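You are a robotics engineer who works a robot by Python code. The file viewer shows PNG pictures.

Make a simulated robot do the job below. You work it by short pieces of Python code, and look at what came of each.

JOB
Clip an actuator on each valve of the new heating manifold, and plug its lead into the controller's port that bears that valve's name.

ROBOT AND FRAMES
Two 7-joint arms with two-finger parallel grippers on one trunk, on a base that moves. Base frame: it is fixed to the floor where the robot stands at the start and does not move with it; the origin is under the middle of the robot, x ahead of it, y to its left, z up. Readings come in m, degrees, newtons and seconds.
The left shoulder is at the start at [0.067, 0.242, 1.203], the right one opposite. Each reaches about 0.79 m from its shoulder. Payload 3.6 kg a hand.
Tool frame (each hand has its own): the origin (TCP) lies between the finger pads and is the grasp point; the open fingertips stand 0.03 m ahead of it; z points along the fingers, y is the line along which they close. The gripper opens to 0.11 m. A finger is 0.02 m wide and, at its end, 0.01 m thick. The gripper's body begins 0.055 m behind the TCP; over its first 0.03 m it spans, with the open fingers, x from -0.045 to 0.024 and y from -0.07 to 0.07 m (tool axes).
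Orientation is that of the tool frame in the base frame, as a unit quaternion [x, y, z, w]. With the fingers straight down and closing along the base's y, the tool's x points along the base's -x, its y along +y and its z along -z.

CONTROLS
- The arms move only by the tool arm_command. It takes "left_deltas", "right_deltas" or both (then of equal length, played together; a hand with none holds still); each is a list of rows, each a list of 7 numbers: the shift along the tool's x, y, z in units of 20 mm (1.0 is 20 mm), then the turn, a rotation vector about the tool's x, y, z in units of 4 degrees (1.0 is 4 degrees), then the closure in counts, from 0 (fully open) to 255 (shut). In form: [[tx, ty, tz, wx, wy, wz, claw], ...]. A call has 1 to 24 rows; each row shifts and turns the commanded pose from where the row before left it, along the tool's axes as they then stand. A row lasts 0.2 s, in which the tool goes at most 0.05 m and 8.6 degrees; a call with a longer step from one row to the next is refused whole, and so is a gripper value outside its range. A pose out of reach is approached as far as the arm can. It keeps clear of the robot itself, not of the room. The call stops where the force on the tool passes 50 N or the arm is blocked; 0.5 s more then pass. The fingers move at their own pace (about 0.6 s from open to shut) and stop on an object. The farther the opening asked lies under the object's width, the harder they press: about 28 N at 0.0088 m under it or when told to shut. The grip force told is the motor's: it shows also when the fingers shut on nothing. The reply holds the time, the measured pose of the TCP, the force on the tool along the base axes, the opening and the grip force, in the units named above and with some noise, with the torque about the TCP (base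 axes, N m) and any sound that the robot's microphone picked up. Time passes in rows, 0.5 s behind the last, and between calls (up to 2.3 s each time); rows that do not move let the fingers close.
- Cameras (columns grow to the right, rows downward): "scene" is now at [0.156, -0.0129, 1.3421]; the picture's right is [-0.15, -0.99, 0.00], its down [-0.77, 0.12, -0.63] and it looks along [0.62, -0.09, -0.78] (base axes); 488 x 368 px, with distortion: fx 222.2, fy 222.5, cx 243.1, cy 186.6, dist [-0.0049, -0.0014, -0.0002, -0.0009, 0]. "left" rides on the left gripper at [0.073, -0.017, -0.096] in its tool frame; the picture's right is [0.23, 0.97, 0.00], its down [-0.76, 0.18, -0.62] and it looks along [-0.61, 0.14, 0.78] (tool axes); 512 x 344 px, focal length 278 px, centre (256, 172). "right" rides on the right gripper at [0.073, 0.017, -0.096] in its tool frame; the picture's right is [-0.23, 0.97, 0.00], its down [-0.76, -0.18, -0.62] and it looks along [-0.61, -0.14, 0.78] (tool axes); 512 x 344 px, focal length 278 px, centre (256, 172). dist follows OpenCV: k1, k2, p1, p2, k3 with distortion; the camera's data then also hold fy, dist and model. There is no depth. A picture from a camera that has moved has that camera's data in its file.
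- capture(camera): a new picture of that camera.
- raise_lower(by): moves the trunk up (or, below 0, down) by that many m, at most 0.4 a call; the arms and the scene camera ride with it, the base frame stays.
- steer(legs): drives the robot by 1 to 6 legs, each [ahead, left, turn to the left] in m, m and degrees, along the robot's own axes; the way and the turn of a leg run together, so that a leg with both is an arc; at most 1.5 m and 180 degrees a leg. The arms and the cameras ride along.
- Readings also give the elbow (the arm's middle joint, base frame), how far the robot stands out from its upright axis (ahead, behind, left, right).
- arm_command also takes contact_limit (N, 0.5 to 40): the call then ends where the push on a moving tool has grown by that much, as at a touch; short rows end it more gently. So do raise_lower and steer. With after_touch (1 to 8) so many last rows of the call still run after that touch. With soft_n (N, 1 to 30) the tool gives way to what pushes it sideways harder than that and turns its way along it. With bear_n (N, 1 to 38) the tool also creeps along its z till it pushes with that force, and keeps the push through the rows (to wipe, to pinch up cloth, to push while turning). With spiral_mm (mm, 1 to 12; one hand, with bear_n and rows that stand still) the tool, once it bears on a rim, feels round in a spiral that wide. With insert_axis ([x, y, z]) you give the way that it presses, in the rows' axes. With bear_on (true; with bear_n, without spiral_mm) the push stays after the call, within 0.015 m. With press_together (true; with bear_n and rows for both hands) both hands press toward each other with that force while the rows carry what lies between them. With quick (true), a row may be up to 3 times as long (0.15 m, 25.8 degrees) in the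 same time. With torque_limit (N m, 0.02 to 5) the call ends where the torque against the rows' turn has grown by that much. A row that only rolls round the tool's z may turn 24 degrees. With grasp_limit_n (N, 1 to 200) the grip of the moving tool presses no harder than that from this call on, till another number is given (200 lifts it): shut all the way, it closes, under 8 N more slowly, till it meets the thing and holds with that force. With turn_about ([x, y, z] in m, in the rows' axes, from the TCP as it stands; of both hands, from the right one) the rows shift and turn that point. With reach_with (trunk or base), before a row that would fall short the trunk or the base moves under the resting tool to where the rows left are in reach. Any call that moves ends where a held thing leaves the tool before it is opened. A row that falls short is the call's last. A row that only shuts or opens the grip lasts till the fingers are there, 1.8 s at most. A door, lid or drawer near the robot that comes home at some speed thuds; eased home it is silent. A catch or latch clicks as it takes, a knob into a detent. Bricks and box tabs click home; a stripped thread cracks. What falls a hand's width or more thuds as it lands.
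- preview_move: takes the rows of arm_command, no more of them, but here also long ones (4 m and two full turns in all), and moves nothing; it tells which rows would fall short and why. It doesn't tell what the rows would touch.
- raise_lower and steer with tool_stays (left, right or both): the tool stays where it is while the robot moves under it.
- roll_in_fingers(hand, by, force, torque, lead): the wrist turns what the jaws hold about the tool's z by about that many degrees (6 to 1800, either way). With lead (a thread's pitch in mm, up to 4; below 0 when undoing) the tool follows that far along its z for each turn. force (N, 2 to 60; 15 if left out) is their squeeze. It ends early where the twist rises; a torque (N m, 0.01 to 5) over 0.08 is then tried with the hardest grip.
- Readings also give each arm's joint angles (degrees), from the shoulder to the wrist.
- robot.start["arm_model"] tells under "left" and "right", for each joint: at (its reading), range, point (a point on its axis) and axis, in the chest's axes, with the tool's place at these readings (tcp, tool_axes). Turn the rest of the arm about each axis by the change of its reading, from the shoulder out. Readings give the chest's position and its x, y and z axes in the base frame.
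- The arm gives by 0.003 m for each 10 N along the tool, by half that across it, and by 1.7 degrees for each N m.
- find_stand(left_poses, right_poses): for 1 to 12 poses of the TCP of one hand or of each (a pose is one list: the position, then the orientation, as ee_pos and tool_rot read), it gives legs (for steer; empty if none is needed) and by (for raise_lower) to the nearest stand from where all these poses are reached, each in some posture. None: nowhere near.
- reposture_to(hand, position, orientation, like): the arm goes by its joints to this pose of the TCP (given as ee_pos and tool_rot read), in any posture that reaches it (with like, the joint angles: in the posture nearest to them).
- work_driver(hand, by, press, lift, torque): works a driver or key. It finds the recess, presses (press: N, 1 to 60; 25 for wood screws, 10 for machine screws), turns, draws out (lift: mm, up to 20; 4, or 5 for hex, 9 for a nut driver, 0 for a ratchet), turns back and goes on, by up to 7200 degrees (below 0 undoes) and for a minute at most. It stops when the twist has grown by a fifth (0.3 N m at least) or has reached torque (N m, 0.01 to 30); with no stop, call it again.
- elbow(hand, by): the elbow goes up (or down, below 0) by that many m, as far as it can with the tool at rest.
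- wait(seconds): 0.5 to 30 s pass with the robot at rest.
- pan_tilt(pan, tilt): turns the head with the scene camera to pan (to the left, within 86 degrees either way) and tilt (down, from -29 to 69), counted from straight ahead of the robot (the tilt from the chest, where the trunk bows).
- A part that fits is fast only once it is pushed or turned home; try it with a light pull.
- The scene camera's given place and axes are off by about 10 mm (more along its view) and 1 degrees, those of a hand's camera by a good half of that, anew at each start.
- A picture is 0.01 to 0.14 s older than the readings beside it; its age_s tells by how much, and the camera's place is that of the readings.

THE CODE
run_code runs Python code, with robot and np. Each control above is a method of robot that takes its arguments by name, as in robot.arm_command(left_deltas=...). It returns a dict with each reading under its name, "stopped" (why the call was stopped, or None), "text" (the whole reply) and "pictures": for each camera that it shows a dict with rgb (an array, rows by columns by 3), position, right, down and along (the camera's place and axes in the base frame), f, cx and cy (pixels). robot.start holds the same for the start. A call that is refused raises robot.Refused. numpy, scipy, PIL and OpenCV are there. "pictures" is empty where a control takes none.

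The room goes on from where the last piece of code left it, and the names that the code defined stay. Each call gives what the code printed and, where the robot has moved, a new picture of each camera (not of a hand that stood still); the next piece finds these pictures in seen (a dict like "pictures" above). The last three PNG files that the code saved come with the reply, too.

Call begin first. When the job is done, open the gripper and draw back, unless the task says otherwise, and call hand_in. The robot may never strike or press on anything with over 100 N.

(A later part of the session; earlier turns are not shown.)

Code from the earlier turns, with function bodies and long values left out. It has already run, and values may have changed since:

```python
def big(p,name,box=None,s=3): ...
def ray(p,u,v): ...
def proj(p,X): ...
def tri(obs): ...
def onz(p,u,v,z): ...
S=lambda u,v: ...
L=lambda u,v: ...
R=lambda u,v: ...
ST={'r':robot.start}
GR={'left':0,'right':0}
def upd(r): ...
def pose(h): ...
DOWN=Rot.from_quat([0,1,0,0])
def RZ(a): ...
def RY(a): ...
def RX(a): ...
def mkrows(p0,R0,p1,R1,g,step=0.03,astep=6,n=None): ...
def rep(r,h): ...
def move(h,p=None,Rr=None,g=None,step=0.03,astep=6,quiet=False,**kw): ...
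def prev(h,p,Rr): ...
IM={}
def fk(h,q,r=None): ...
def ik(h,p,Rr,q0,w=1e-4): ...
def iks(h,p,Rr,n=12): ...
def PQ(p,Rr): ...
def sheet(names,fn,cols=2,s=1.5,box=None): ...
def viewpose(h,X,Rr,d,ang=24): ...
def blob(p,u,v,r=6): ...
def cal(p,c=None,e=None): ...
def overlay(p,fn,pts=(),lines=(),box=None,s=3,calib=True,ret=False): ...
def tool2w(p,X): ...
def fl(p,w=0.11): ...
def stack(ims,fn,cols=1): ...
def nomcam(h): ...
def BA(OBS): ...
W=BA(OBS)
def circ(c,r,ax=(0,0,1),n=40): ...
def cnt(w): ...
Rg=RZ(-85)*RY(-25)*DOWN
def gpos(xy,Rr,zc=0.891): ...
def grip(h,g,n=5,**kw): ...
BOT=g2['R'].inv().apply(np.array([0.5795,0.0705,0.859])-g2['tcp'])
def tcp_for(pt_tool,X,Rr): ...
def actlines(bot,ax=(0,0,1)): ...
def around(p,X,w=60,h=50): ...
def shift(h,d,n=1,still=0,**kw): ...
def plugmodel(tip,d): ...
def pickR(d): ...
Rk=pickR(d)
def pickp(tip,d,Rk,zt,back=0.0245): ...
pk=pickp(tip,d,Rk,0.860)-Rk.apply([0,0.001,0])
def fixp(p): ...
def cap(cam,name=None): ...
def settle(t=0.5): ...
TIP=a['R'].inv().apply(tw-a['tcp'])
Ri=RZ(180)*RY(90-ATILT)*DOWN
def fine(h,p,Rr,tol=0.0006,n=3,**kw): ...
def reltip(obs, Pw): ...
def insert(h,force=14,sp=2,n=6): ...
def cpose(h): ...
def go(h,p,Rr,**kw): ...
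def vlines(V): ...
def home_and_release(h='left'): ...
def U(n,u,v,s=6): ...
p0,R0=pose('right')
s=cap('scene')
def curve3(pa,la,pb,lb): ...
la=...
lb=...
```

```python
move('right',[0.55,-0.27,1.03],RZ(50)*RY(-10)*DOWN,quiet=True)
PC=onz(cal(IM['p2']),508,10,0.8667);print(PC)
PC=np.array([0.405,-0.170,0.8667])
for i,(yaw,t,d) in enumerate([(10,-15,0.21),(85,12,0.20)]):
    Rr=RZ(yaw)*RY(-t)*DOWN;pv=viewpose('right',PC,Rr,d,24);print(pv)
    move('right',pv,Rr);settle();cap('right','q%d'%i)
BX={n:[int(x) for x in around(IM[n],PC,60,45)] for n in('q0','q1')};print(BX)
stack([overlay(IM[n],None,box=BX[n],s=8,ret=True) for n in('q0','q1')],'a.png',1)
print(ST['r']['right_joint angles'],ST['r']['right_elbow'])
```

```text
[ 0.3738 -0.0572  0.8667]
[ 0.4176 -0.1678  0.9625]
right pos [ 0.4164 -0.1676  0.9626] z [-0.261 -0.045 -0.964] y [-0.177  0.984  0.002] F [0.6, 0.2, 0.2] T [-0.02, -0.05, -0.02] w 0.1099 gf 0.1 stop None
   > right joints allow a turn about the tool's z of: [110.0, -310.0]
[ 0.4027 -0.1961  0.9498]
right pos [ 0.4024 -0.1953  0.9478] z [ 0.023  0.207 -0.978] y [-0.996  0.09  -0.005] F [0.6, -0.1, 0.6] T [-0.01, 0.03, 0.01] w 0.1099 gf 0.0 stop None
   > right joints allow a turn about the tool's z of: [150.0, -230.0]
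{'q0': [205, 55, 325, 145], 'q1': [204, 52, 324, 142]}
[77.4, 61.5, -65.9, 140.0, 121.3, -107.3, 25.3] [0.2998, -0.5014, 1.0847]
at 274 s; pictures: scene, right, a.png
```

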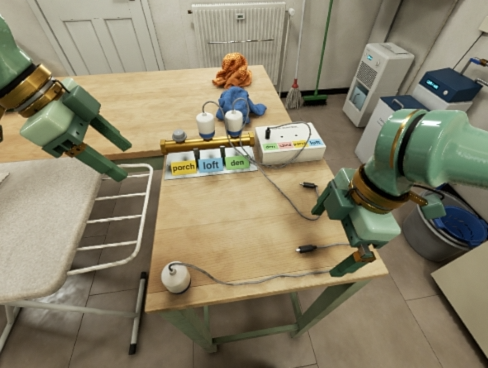

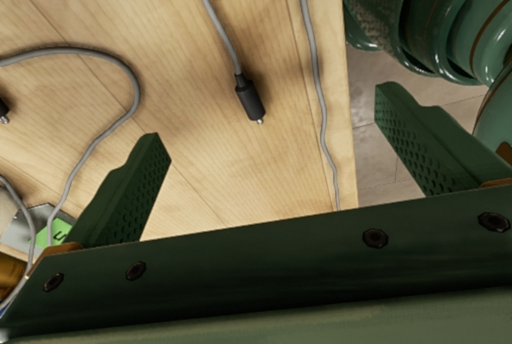

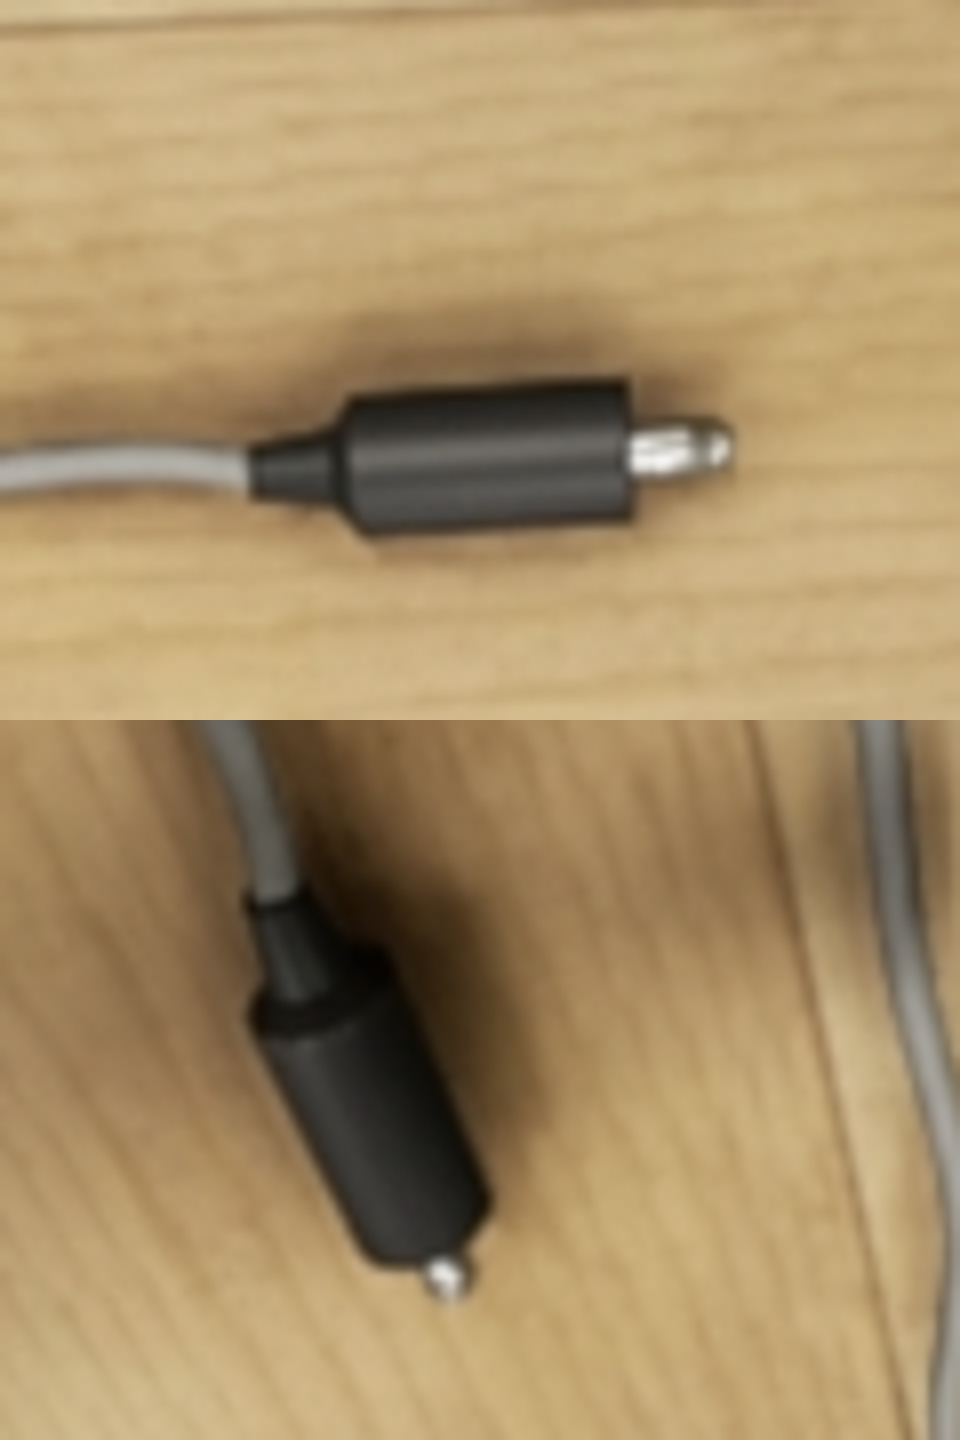

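```python
t_=tri([U('q0',735,443,8),U('q1',452,570,8)]);r_=tri([U('q0',250,471,8),U('q1',277,180,8)]);print(t_,r_)
tip=t_[0].copy();d=t_[0]-r_[0];print(np.linalg.norm(d));d[2]=0;d/=np.linalg.norm(d);print(d,np.degrees(np.arctan2(d[1],d[0])))
def straddle(tip,d):
    global Rk,pk
    Rk=pickR(d);pk=pickp(tip,d,Rk,0.860)
    go('right',pk+[0,0,0.025],Rk,g=cnt(0.026))
    go('right',pk+[0,0,0.006],Rk,step=0.006)
    r=shift('right',[0,0,-0.011],11,contact_limit=2.5)
    p0,R0=pose('right');print('lowest corner',p0+R0.apply([0.0095,0,0.0305]))
    a=cap('right','q3');overlay(a,'b.png',lines=plugmodel(tip,d)+fl(a,ST['r']['right_width']),box=(170,20,350,200),s=5)
straddle(tip,d)
```

```text
(array([ 0.414 , -0.1474,  0.8647]), [[0.0, 1.3], [1.1, -0.5]]) (array([ 0.4146, -0.1923,  0.8665]), [[0.1, 1.2], [1.2, -0.6]])
0.04493591225736233
[-0.0135  0.9999  0.    ] 90.77204473449048
right pos [ 0.4144 -0.1785  0.9158] z [-0.009  0.259 -0.966] y [-1.    -0.018  0.005] F [0.6, 0.5, -0.5] T [0.02, 0.0, -0.01] w 0.0261 gf 0.1 stop None
right pos [ 0.4158 -0.1793  0.8977] z [-0.001  0.265 -0.964] y [-1.    -0.017 -0.004] F [0.6, -0.1, -0.6] T [0.01, -0.01, 0.0] w 0.0261 gf 0.1 stop None
right pos [ 0.4154 -0.1786  0.8932] z [-0.001  0.265 -0.964] y [-1.    -0.017 -0.004] F [-0.3, -0.3, 1.8] T [0.01, 0.03, 0.0] w 0.0262 gf 0.8 stop stopped in row 8 (right hand): the force on the tool changed by as much as was asked; the commanded pose now lies on the row's line, as far along as the tool got
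   > right joints allow a turn about the tool's z of: [160.0, -190.0]
   > stopped in row 8 (right hand): the force on the tool changed by as much as was asked; the commanded pose now lies on the row's line, as far along as the tool got
lowest corner [ 0.4155 -0.1797  0.8613]
at 281 s; pictures: scene, right, b.png
```

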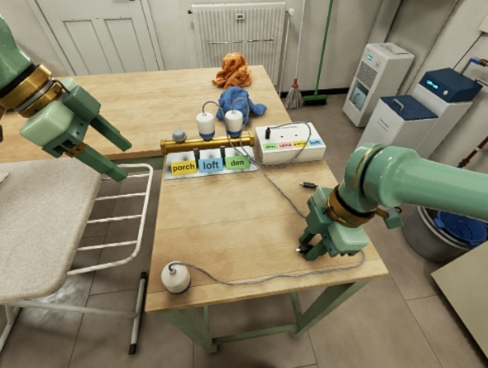

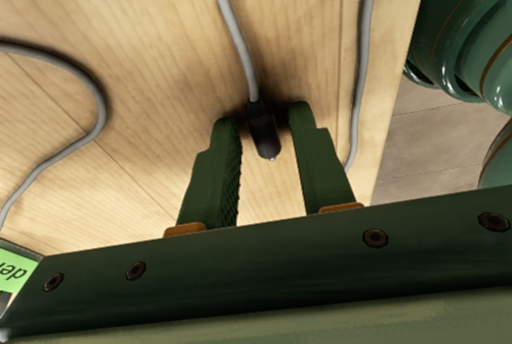

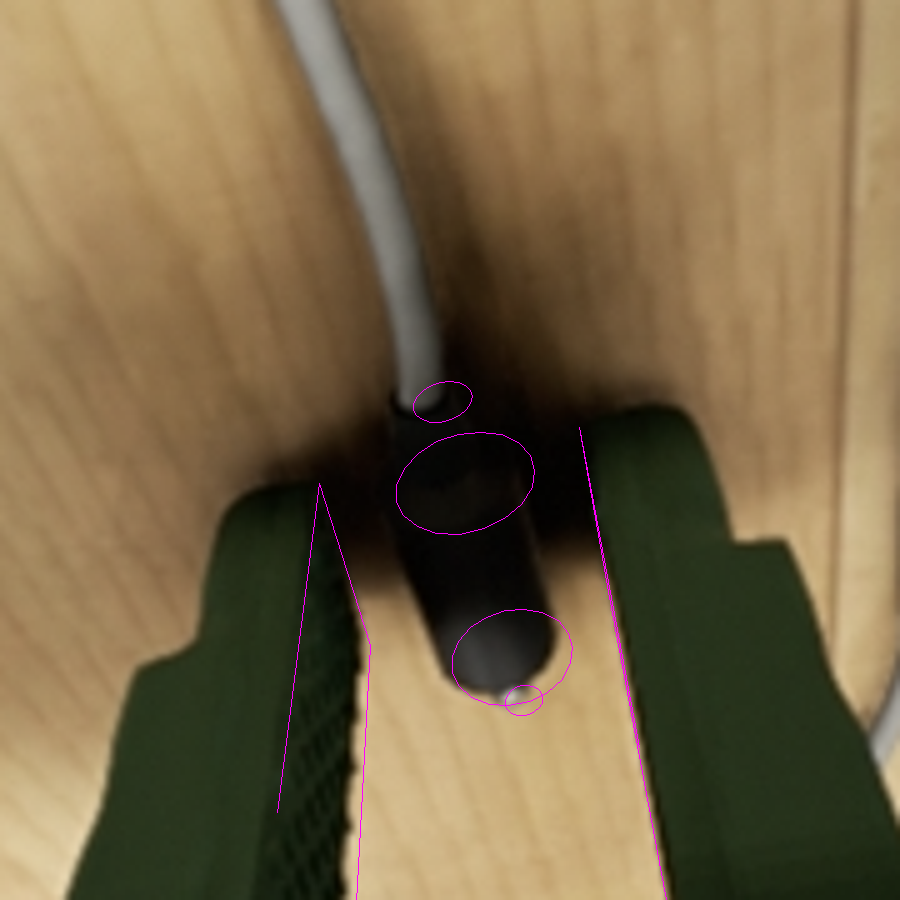

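```python
def closelift():
    shift('right',[0,0,0.0008],1,still=1)
    grip('right',255,5);settle();cap('right','q4')
    shift('right',[0,0,0.02],6,still=2);cap('right','q5')
    sheet(['q4','q5'],'a.png',2,5,(190,40,340,200))
closelift()
AN=[0.3865,0.081]
pg=gpos(AN,Rg,0.891)
prev('left',pg-Rg.apply([0,0,0.12]),Rg)
o=ik('left',pg,Rg,ST['r']['left_joint angles']);print(np.round(o[0]),o[1:])
o=ik('left',pg+[0,0,0.04],Rg,ST['r']['left_joint angles']);print(np.round(o[0]),o[1:])
```

```text
right pos [ 0.4153 -0.1787  0.8928] z [-0.001  0.265 -0.964] y [-1.    -0.017 -0.004] F [-0.1, 0.1, 0.5] T [0.0, 0.0, 0.04] w 0.0261 gf 0.0 stop None
   > right joints allow a turn about the tool's z of: [160.0, -190.0]
right pos [ 0.4153 -0.1786  0.8929] z [-0.001  0.265 -0.964] y [-1.    -0.017 -0.004] F [0.2, -0.1, -0.9] T [-0.01, 0.0, 0.0] w 0.0125 gf 28.2 stop None
   > right joints allow a turn about the tool's z of: [160.0, -190.0]
right pos [ 0.4161 -0.1786  0.9134] z [-0.001  0.265 -0.964] y [-1.    -0.017 -0.004] F [0.4, -0.1, -0.3] T [0.01, -0.03, 0.02] w 0.0124 gf 28.3 stop None
   > right joints allow a turn about the tool's z of: [160.0, -220.0]
every row is in reach
[ 74.  47. -78. 140.  95. -87.  29.] (np.float64(2.5952155070086334e-05), np.float64(0.005922628010367368), np.float64(4.472986355230262), array([0.3456, 0.452 , 1.0435]))
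[ 84.  48. -80. 141. 103. -86.  32.] (np.float64(2.8878150372628666e-05), np.float64(0.006764908978257295), np.float64(2.8654106974556157), array([0.359 , 0.4531, 1.0821]))
at 285 s; pictures: scene, right, a.png
```

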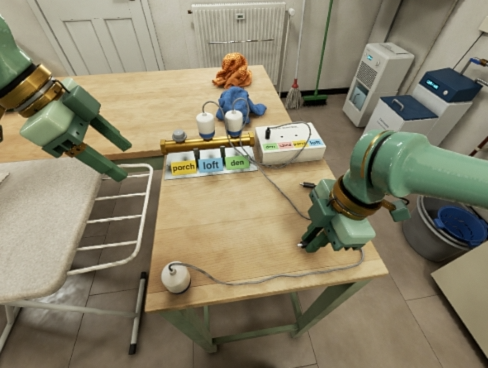

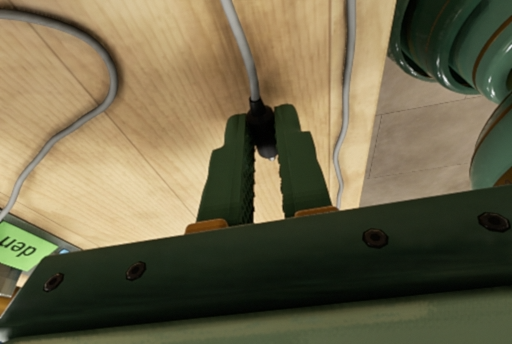

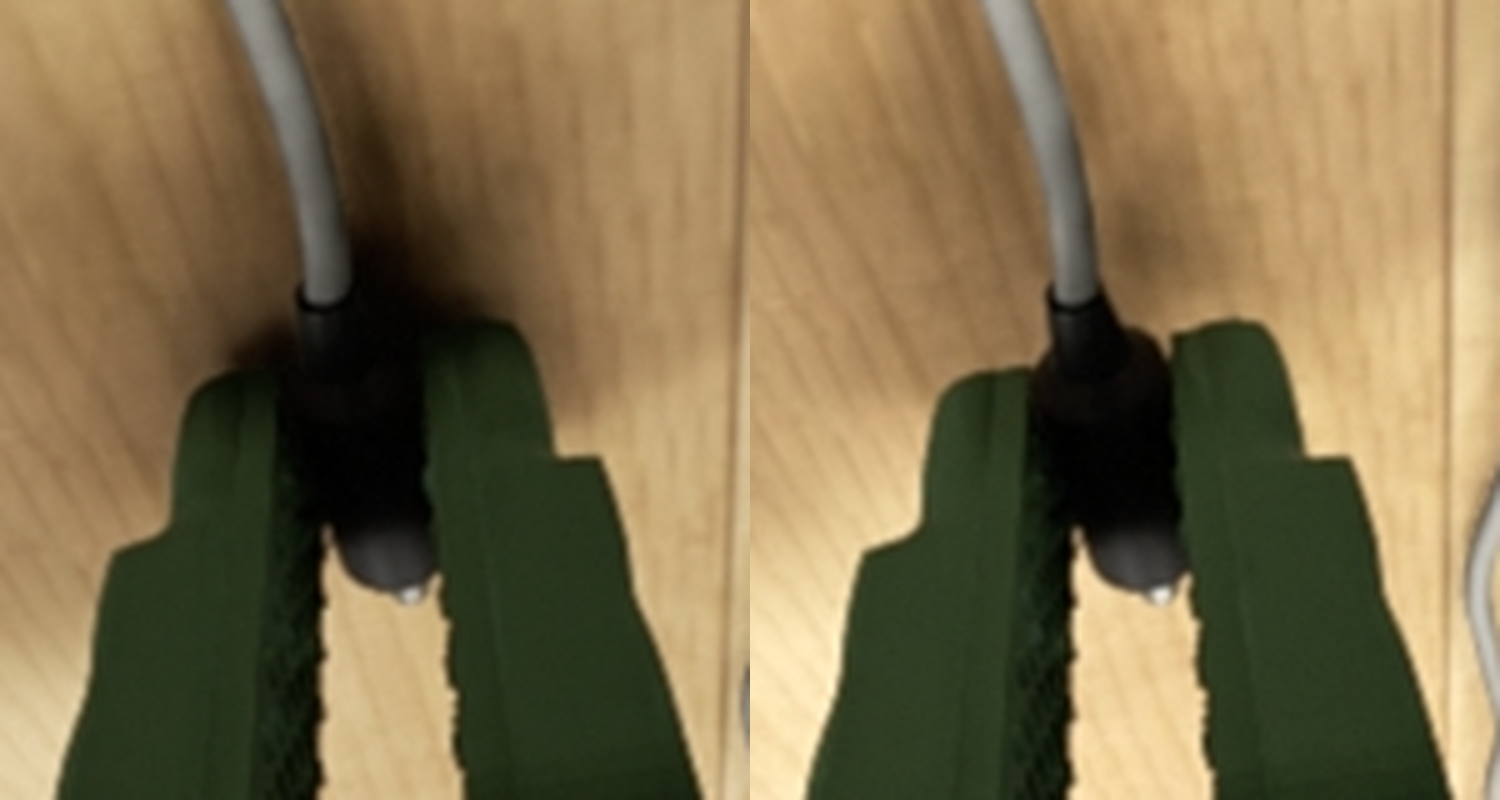

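```python
Rg3=RZ(-92)*RY(-25)*DOWN
pg=gpos(AN,Rg3,0.891)
move('left',pg-Rg3.apply([0,0,0.12]),Rg3,g=cnt(0.068))
go('left',pg-Rg3.apply([0,0,0.05]),Rg3,step=0.015)
p=cap('left','g4')
overlay(p,'a.png',lines=actlines(AN+[0.860]),box=(150,0,360,200),s=4)
print(ST['r']['left_joint angles'],ST['r']['left_elbow'])
```

```text
left pos [0.3877 0.1368 1.0101] z [-0.005 -0.421 -0.907] y [ 1.    -0.03   0.008] F [0.0, -0.2, 0.5] T [0.01, -0.01, 0.0] w 0.0689 gf 0.1 stop None
   > left joints allow a turn about the tool's z of: [240.0, -160.0]
left pos [0.3872 0.1078 0.9477] z [-0.02  -0.426 -0.904] y [ 0.999 -0.039 -0.004] F [0.2, 0.5, -0.1] T [0.03, -0.01, 0.0] w 0.0689 gf 0.1 stop None
[65.7, 47.5, -57.5, 140.0, 114.8, -103.2, 24.2] [0.3283, 0.4546, 1.0256]
at 289 s; pictures: scene, left, a.png
```

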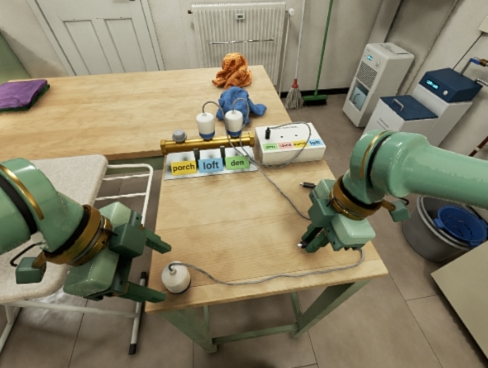

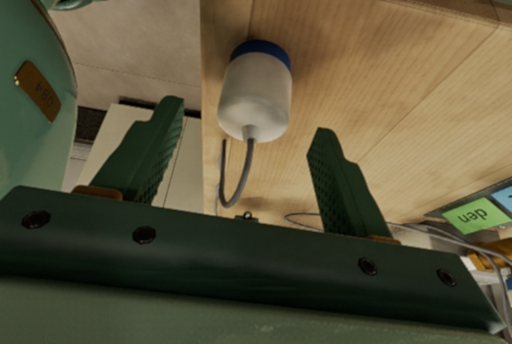

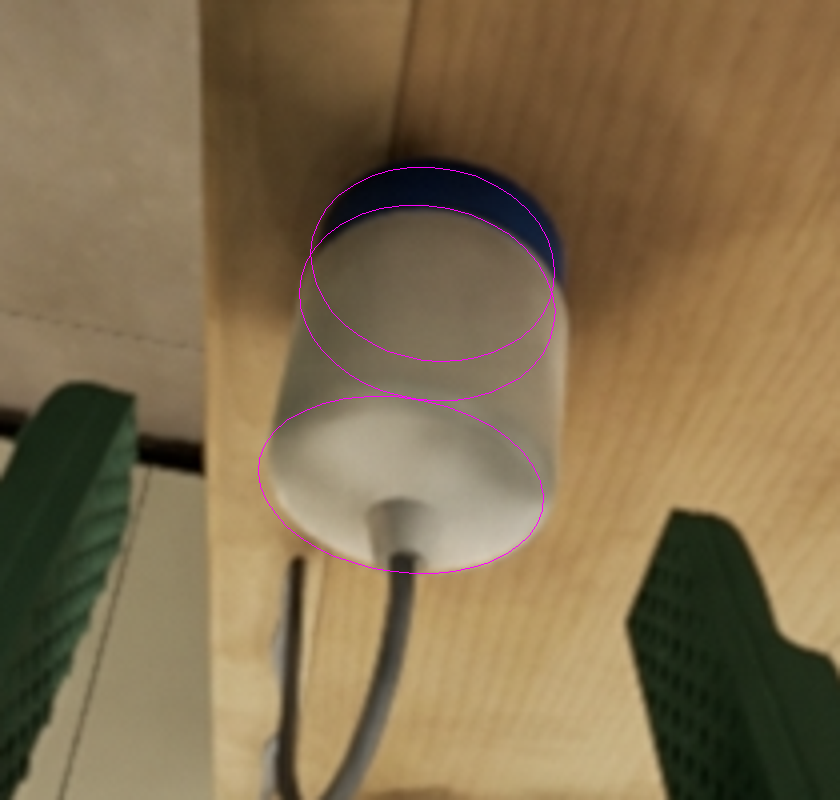

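```python
pg=gpos([0.3877,0.0815],Rg3,0.891)
q,_=cpose('left');p0,_=pose('left')
r=move('left',p0+pg-q,Rg3,step=0.008,contact_limit=5)
if not r['stopped']:
    settle()
    grip('left',cnt(0.05),2)
    grip('left',255);settle()
    p=cap('left','g5');print(p['tcp'])
    r=shift('left',[0,0,0.008],4,still=3)
    p=cap('left','g6')
    r=shift('left',[0.005,0,0.012],4,still=3)
    p=cap('left','g7')
    stack([overlay(IM[n],None,lines=actlines(tool2w(IM[n],BOT)),box=(180,50,330,230),s=4,ret=True) for n in('g5','g6','g7')],'a.png',3)
```

```text
left pos [0.3872 0.0856 0.9018] z [-0.023 -0.421 -0.907] y [ 0.999 -0.041 -0.007] F [0.2, 0.9, 0.0] T [0.01, 0.0, 0.0] w 0.0689 gf 0.1 stop None
   > left joints allow a turn about the tool's z of: [200.0, -150.0]
left pos [0.3869 0.0858 0.902 ] z [-0.016 -0.42  -0.908] y [ 0.999 -0.039 -0.   ] F [-0.3, -0.3, -0.3] T [-0.01, 0.02, 0.02] w 0.0499 gf 0.0 stop None
   > left joints allow a turn about the tool's z of: [200.0, -150.0]
left pos [0.387  0.0859 0.9021] z [-0.021 -0.421 -0.907] y [ 0.999 -0.04  -0.004] F [-0.3, 0.2, 1.3] T [0.0, -0.04, -0.03] w 0.043 gf 27.8 stop None
   > left joints allow a turn about the tool's z of: [200.0, -150.0]
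[0.3851 0.0849 0.901 ]
left pos [0.3885 0.0845 0.9089] z [-0.022 -0.42  -0.907] y [ 0.999 -0.039 -0.006] F [0.8, -0.2, -0.8] T [0.02, 0.02, 0.02] w 0.043 gf 28.0 stop None
   > left joints allow a turn about the tool's z of: [220.0, -150.0]
left pos [0.3914 0.0838 0.922 ] z [-0.022 -0.42  -0.907] y [ 0.999 -0.039 -0.006] F [0.8, 0.2, -0.9] T [-0.02, 0.01, -0.02] w 0.043 gf 28.1 stop None
   > left joints allow a turn about the tool's z of: [220.0, -150.0]
at 298 s; pictures: scene, left, a.png
```

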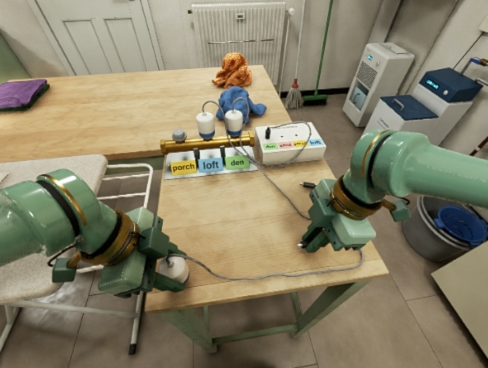

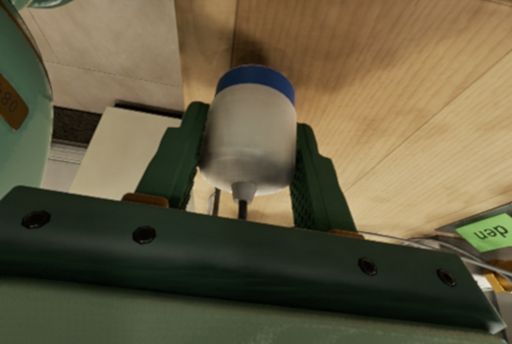

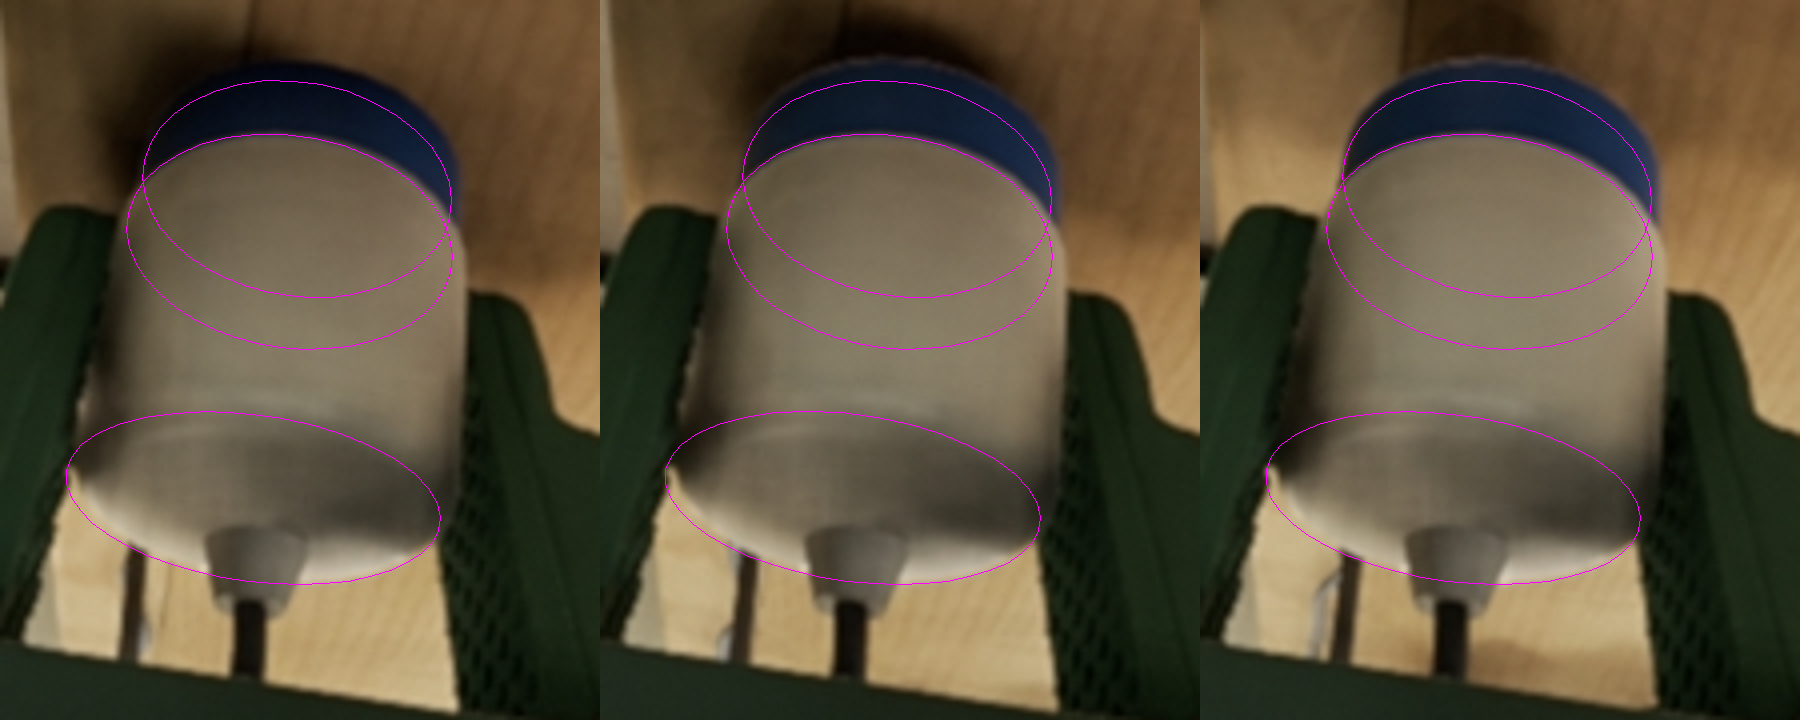

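```python
def move2(pl,Rl,pr,Rr,step=0.01,astep=4,**kw):
    a0,A0=pose('left');b0,B0=pose('right')
    n=max(len(mkrows(a0,A0,pl,Rl,0,step,astep)),len(mkrows(b0,B0,pr,Rr,0,step,astep)))
    L_=mkrows(a0,A0,pl,Rl,GR['left'],n=n);R_=mkrows(b0,B0,pr,Rr,GR['right'],n=n)
    for i in range(0,n,24):
        r=upd(robot.arm_command(left_deltas=L_[i:i+24],right_deltas=R_[i:i+24],**kw))
        if r['stopped']:break
    rep(r,'left');rep(r,'right');return r
BOT3=BOT+np.array([0.0013,0,0.0003])
Rk3=pose('right')[1]
move2(np.array([0.47,0.10,1.05]),Rg3,np.array([0.47,-0.22,1.04]),Rk3)
s=cap('scene');big(s,'b.png',(100,60,440,330),3)
```

```text
left pos [0.4715 0.1004 1.0489] z [-0.009 -0.423 -0.906] y [ 1.    -0.028  0.003] F [0.1, -0.8, -0.1] T [0.01, 0.0, -0.02] w 0.043 gf 27.5 stop None
   > left joints allow a turn about the tool's z of: [230.0, -210.0]
   > right joints allow a turn about the tool's z of: [200.0, -210.0]
right pos [ 0.4694 -0.2206  1.0383] z [-0.001  0.265 -0.964] y [-1.    -0.017 -0.004] F [1.1, 0.7, 0.4] T [0.0, 0.02, 0.01] w 0.0124 gf 28.1 stop None
   > left joints allow a turn about the tool's z of: [230.0, -210.0]
   > right joints allow a turn about the tool's z of: [200.0, -210.0]
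at 302 s; pictures: scene, right, left, b.png
```

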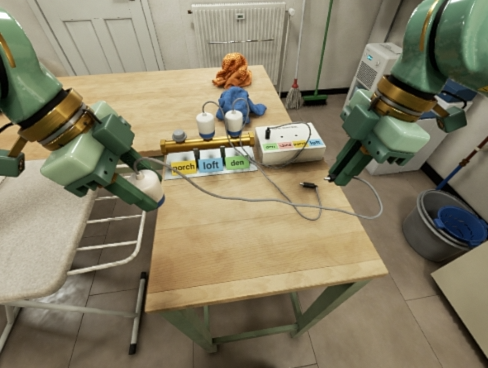

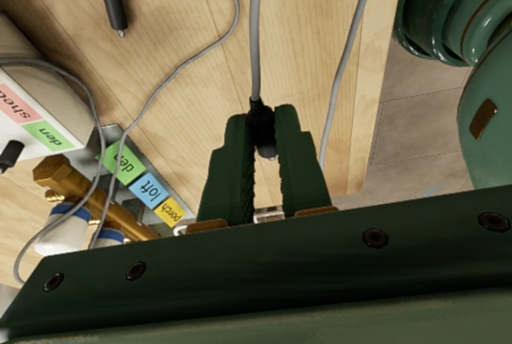

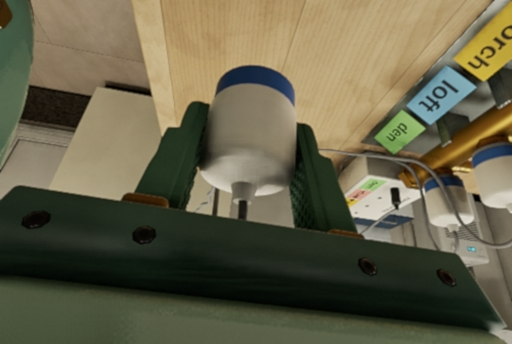

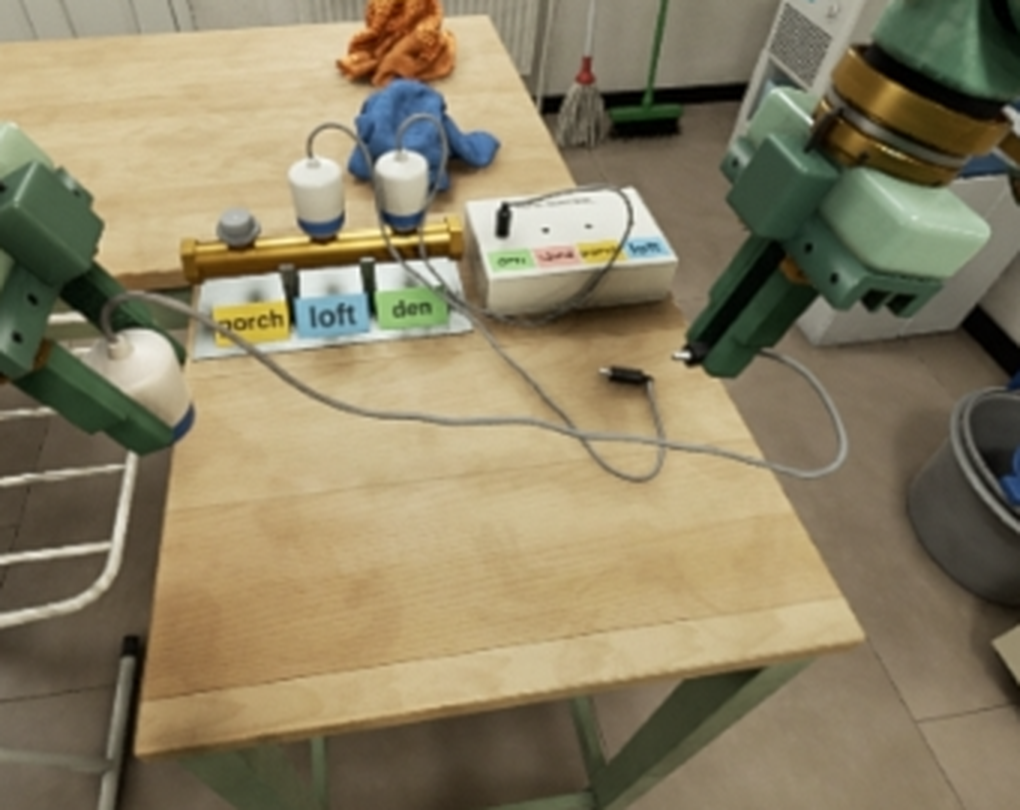

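```python
Vp=W['Vporch']
Rp3=RZ(-80)*RY(-25)*DOWN
Rr=RZ(62)*RY(-48)*DOWN;pv=viewpose('right',[Vp[0],Vp[1],0.95],Rr,0.38,20);print(pv)
move2(tcp_for(BOT3,[Vp[0],Vp[1],0.985],Rp3),Rp3,pv,Rr)
go('left',tcp_for(BOT3,[Vp[0],Vp[1],0.958],Rp3),Rp3,step=0.005)
a=cap('right','v1');b=cap('left','v2')
bot=tool2w(b,BOT3);print(bot)
ls=actlines(bot)+vlines(Vp)
stack([overlay(p,None,lines=l,box=around(p,bot,w,w*0.8),s=360/w,ret=True) for p,w in((a,30),(b,60)) for l in([],ls)],'a.png',2)
```

```text
[ 0.6227 -0.1253  1.0824]
left pos [0.7302 0.0839 1.0298] z [ 0.078 -0.42  -0.904] y [0.985 0.174 0.004] F [-0.7, 0.1, -1.3] T [0.0, 0.0, 0.01] w 0.043 gf 27.7 stop None
   > left joints allow a turn about the tool's z of: [160.0, -190.0]
   > right joints allow a turn about the tool's z of: [170.0, -200.0]
right pos [ 0.6245 -0.1252  1.0815] z [ 0.348  0.657 -0.669] y [-0.882  0.471  0.004] F [0.0, 0.3, 0.1] T [-0.03, 0.0, -0.04] w 0.0124 gf 27.8 stop None
   > left joints allow a turn about the tool's z of: [160.0, -190.0]
   > right joints allow a turn about the tool's z of: [170.0, -200.0]
left pos [0.7316 0.0833 1.0001] z [ 0.071 -0.411 -0.909] y [ 0.985  0.173 -0.002] F [0.3, 0.1, -0.4] T [0.01, 0.0, -0.01] w 0.043 gf 28.4 stop None
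[0.7315 0.0792 0.958 ]
at 311 s; pictures: scene, right, left, a.png
```

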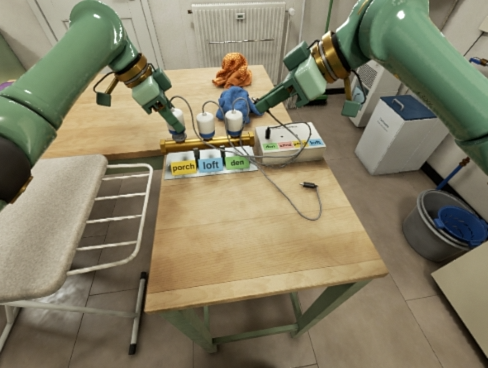

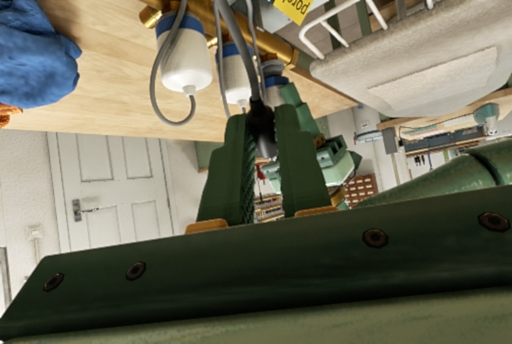

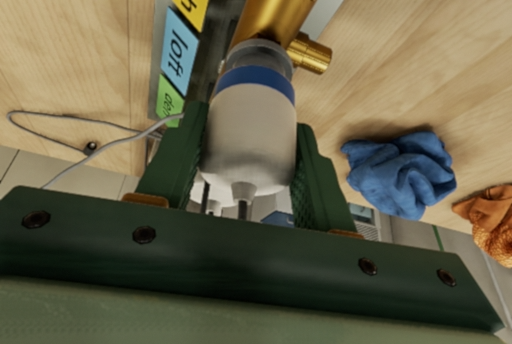

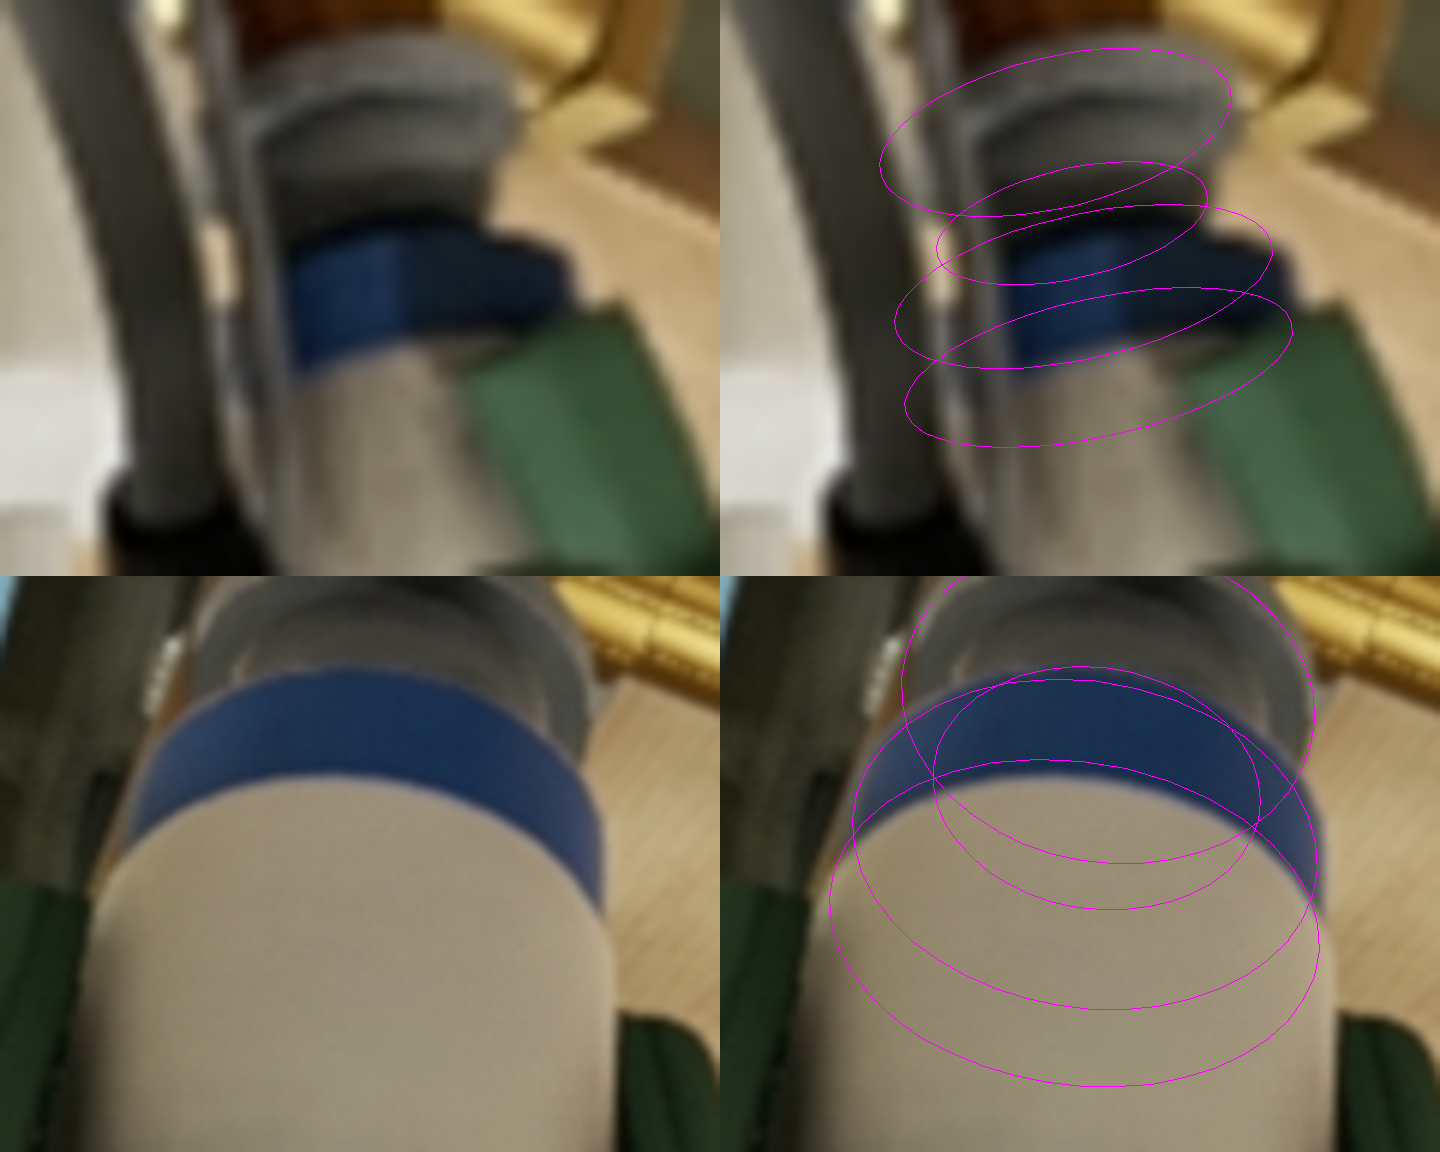

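```python
r=shift('left',[0.0002,-0.0004,-0.002],2,still=2)
r=shift('left',[0,0,-0.024],16,contact_limit=8)
a=cap('right','v3');b=cap('left','v4');bot=tool2w(b,BOT3);print(bot)
stack([overlay(p,None,box=around(p,bot,w,w*0.8),s=360/w,ret=True) for p,w in((a,40),(b,60))],'a.png',2)
```

```text
left pos [0.7305 0.0824 1.001 ] z [ 0.071 -0.411 -0.909] y [ 0.985  0.173 -0.002] F [0.2, 0.2, -0.9] T [-0.02, 0.02, -0.01] w 0.043 gf 27.5 stop None
   > left joints allow a turn about the tool's z of: [150.0, -200.0]
left pos [0.7306 0.0831 0.9845] z [ 0.075 -0.412 -0.908] y [0.985 0.174 0.002] F [0.7, -0.9, -0.5] T [0.0, -0.02, 0.04] w 0.043 gf 28.5 stop stopped in row 14 (left hand): the force on the tool changed by as much as was asked; the commanded pose now lies on the row's line, as far along as the tool got
   > left joints allow a turn about the tool's z of: [150.0, -200.0]
   > heard: snap
   > stopped in row 14 (left hand): the force on the tool changed by as much as was asked; the commanded pose now lies on the row's line, as far along as the tool got
[0.7318 0.0788 0.9421]
at 315 s; pictures: scene, left, a.png
```

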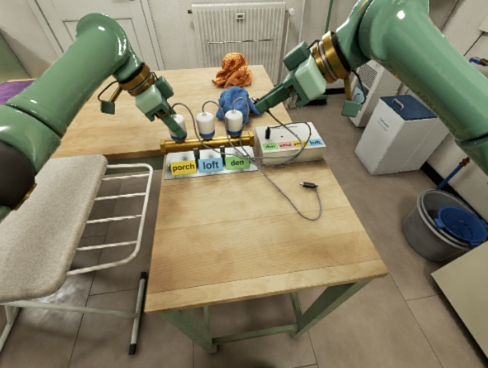

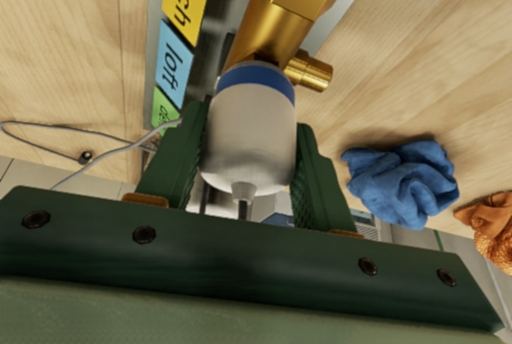

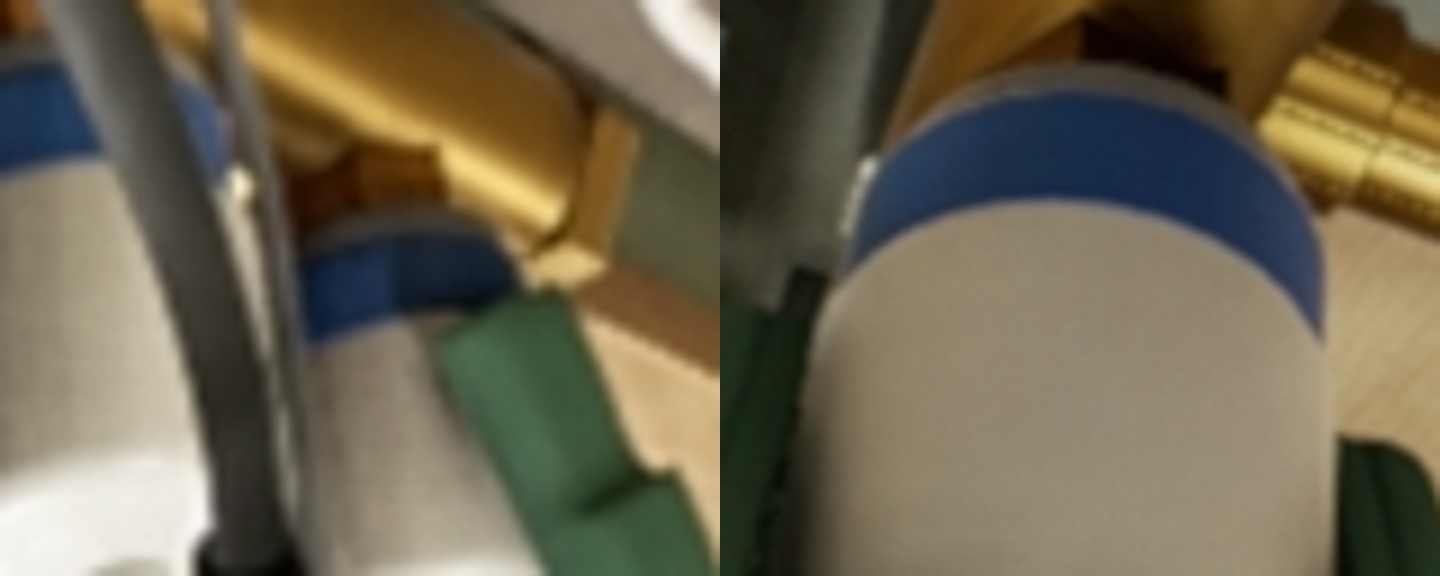

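```python
if home_and_release():
    move('left',[0.60,0.16,1.08],RZ(-65)*RY(-35)*DOWN,quiet=True)
r=settle();print(r['right_joint angles'])
PSI=55
def RI(psi):return RZ(psi)*Ri
Pp=W['Pporch']
p0,R0=pose('right')
pm=np.array([0.62,-0.24,1.03])
Rm0=RZ(PSI)*RY(-60)*DOWN
def path_ik(h,poses,q):
    for p,Rr in poses:
        o=ik(h,np.array(p),Rr,q);q=o[0];print(np.round(q),'err',round(o[1],4),round(o[2],1),'m',round(o[3]),'x',Rr.apply([1,0,0]),'elbow',o[4])
    return q
q=path_ik('right',[(pm,Rm0*RZ(a)) for a in range(0,181,30)]+[(tcp_for(TIP,Pp+[0,0,0.03],RI(PSI)),RI(PSI)),(tcp_for(TIP,Pp+[0,0,-0.01],RI(PSI)),RI(PSI))],r['right_joint angles'])
```

```text
left pos [0.7306 0.0831 0.9845] z [ 0.075 -0.412 -0.908] y [0.985 0.174 0.002] F [2.1, 0.8, -0.4] T [-0.03, -0.03, -0.04] w 0.043 gf 28.0 stop stopped in row 8 (left hand): the force on the tool changed by as much as was asked; the commanded pose now lies on the row's line, as far along as the tool got
   > left joints allow a turn about the tool's z of: [150.0, -200.0]
   > stopped in row 8 (left hand): the force on the tool changed by as much as was asked; the commanded pose now lies on the row's line, as far along as the tool got
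sank 0.0
left pos [0.7306 0.0831 0.9845] z [ 0.075 -0.412 -0.908] y [0.985 0.174 0.002] F [-0.2, 1.4, -1.8] T [0.0, -0.03, 0.0] w 0.043 gf 27.5 stop stopped in row 6 (left hand): the force on the tool changed by as much as was asked; the commanded pose now lies on the row's line, as far along as the tool got
   > left joints allow a turn about the tool's z of: [150.0, -200.0]
   > stopped in row 6 (left hand): the force on the tool changed by as much as was asked; the commanded pose now lies on the row's line, as far along as the tool got
rose 0.0
left pos [0.7303 0.0831 0.9848] z [ 0.073 -0.414 -0.907] y [0.985 0.171 0.001] F [0.2, -0.2, -0.2] T [-0.01, 0.03, 0.01] w 0.0578 gf 0.1 stop None
   > left joints allow a turn about the tool's z of: [150.0, -200.0]
left pos [0.7263 0.1118 1.0487] z [ 0.073 -0.414 -0.907] y [0.985 0.171 0.001] F [0.5, -0.6, -0.2] T [-0.01, 0.03, 0.0] w 0.0578 gf 0.0 stop None
   > left joints allow a turn about the tool's z of: [160.0, -190.0]
[81.6, 42.2, -50.3, 101.5, 112.2, -84.0, 15.1]
[ 48.  49. -18. 105. 110. -78.  -3.] err 0.0 0.0 m 39 x [-0.2868 -0.4096 -0.866 ] elbow [ 0.2885 -0.4699  0.9888]
[ 48.  49. -18. 105. 110. -78.  27.] err 0.0 0.0 m 39 x [-0.6579 -0.0679 -0.75  ] elbow [ 0.2885 -0.4699  0.9888]
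[ 48.  49. -19. 105. 110. -78.  56.] err 0.0 0.0 m 39 x [-0.8528  0.2919 -0.433 ] elbow [ 0.2882 -0.4709  0.99  ]
[ 49.  51. -21. 105. 110. -75.  85.] err 0.0 0.0 m 39 x [-0.8192  0.5736 -0.    ] elbow [ 0.2862 -0.478   0.9991]
[ 57.  59. -35. 105. 114. -63. 111.] err 0.0 0.0 m 39 x [-0.566   0.7015  0.433 ] elbow [ 0.28   -0.5008  1.0377]
[ 78.  67. -64. 105. 121. -48. 133.] err 0.0 0.0 m 39 x [-0.1612  0.6415  0.75  ] elbow [ 0.2762 -0.519   1.096 ]
[ 97.  69. -89. 105. 128. -39. 155.] err 0.0 0.0 m 17 x [0.2868 0.4096 0.866 ] elbow [ 0.2767 -0.5224  1.1335]
[ 52.  36. -20.  73. 121. -68. 138.] err 0.0 0.0 m 34 x [0.1485 0.212  0.9659] elbow [ 0.3276 -0.4165  0.9641]
[ 48.  29. -11.  68. 116. -73. 134.] err 0.0 0.0 m 38 x [0.1485 0.212  0.9659] elbow [ 0.3258 -0.389   0.9391]
at 325 s; pictures: scene, left
```

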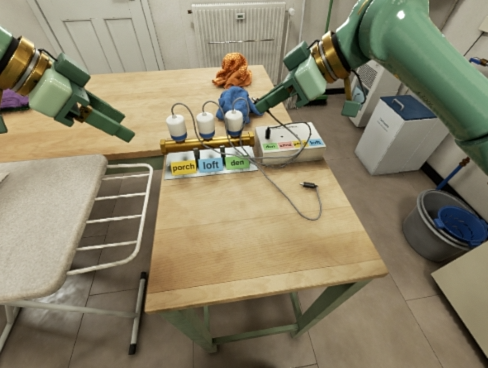

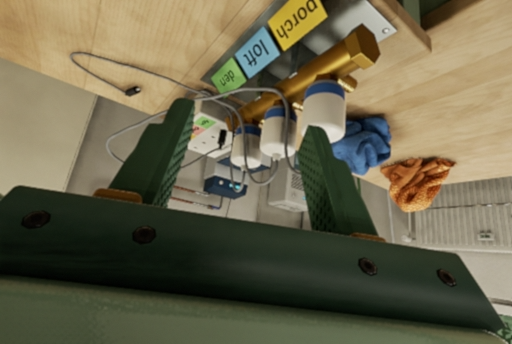

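```python
pm=np.array([0.61,-0.22,1.05]);Rm0=RZ(PSI)*RY(-70)*DOWN
move('right',pm,Rm0,step=0.012,astep=4,quiet=True)
move('right',pm,Rm0*RZ(90),astep=5)
print(ST['r']['right_joint angles'],ST['r']['right_elbow'])
prev('right',pm,RI(PSI))
r=move('right',pm,RI(PSI),astep=5);settle()
print(ST['r']['right_joint angles'],ST['r']['right_elbow'])
s=cap('scene');big(s,'b.png',(140,60,420,270),4)
```

```text
right pos [ 0.6114 -0.2179  1.0489] z [ 0.538  0.77  -0.344] y [0.19  0.286 0.939] F [-0.5, 0.7, -1.0] T [0.01, 0.0, 0.01] w 0.0125 gf 28.4 stop None
   > right joints allow a turn about the tool's z of: [140.0, -260.0]
[59.7, 64.2, -43.7, 109.7, 116.7, -43.6, 71.2] [0.267, -0.5101, 1.0576]
every row is in reach
right pos [ 0.612  -0.22    1.0501] z [ 0.549  0.794 -0.262] y [ 0.821 -0.571 -0.007] F [-0.3, 0.0, -1.3] T [0.04, 0.04, 0.01] w 0.0125 gf 28.2 stop None
   > right joints allow a turn about the tool's z of: [60.0, -340.0]
[67.6, 68.6, -57.4, 109.8, 128.2, -31.1, 145.8] [0.2625, -0.5218, 1.0808]
at 336 s; pictures: scene, right, b.png
```

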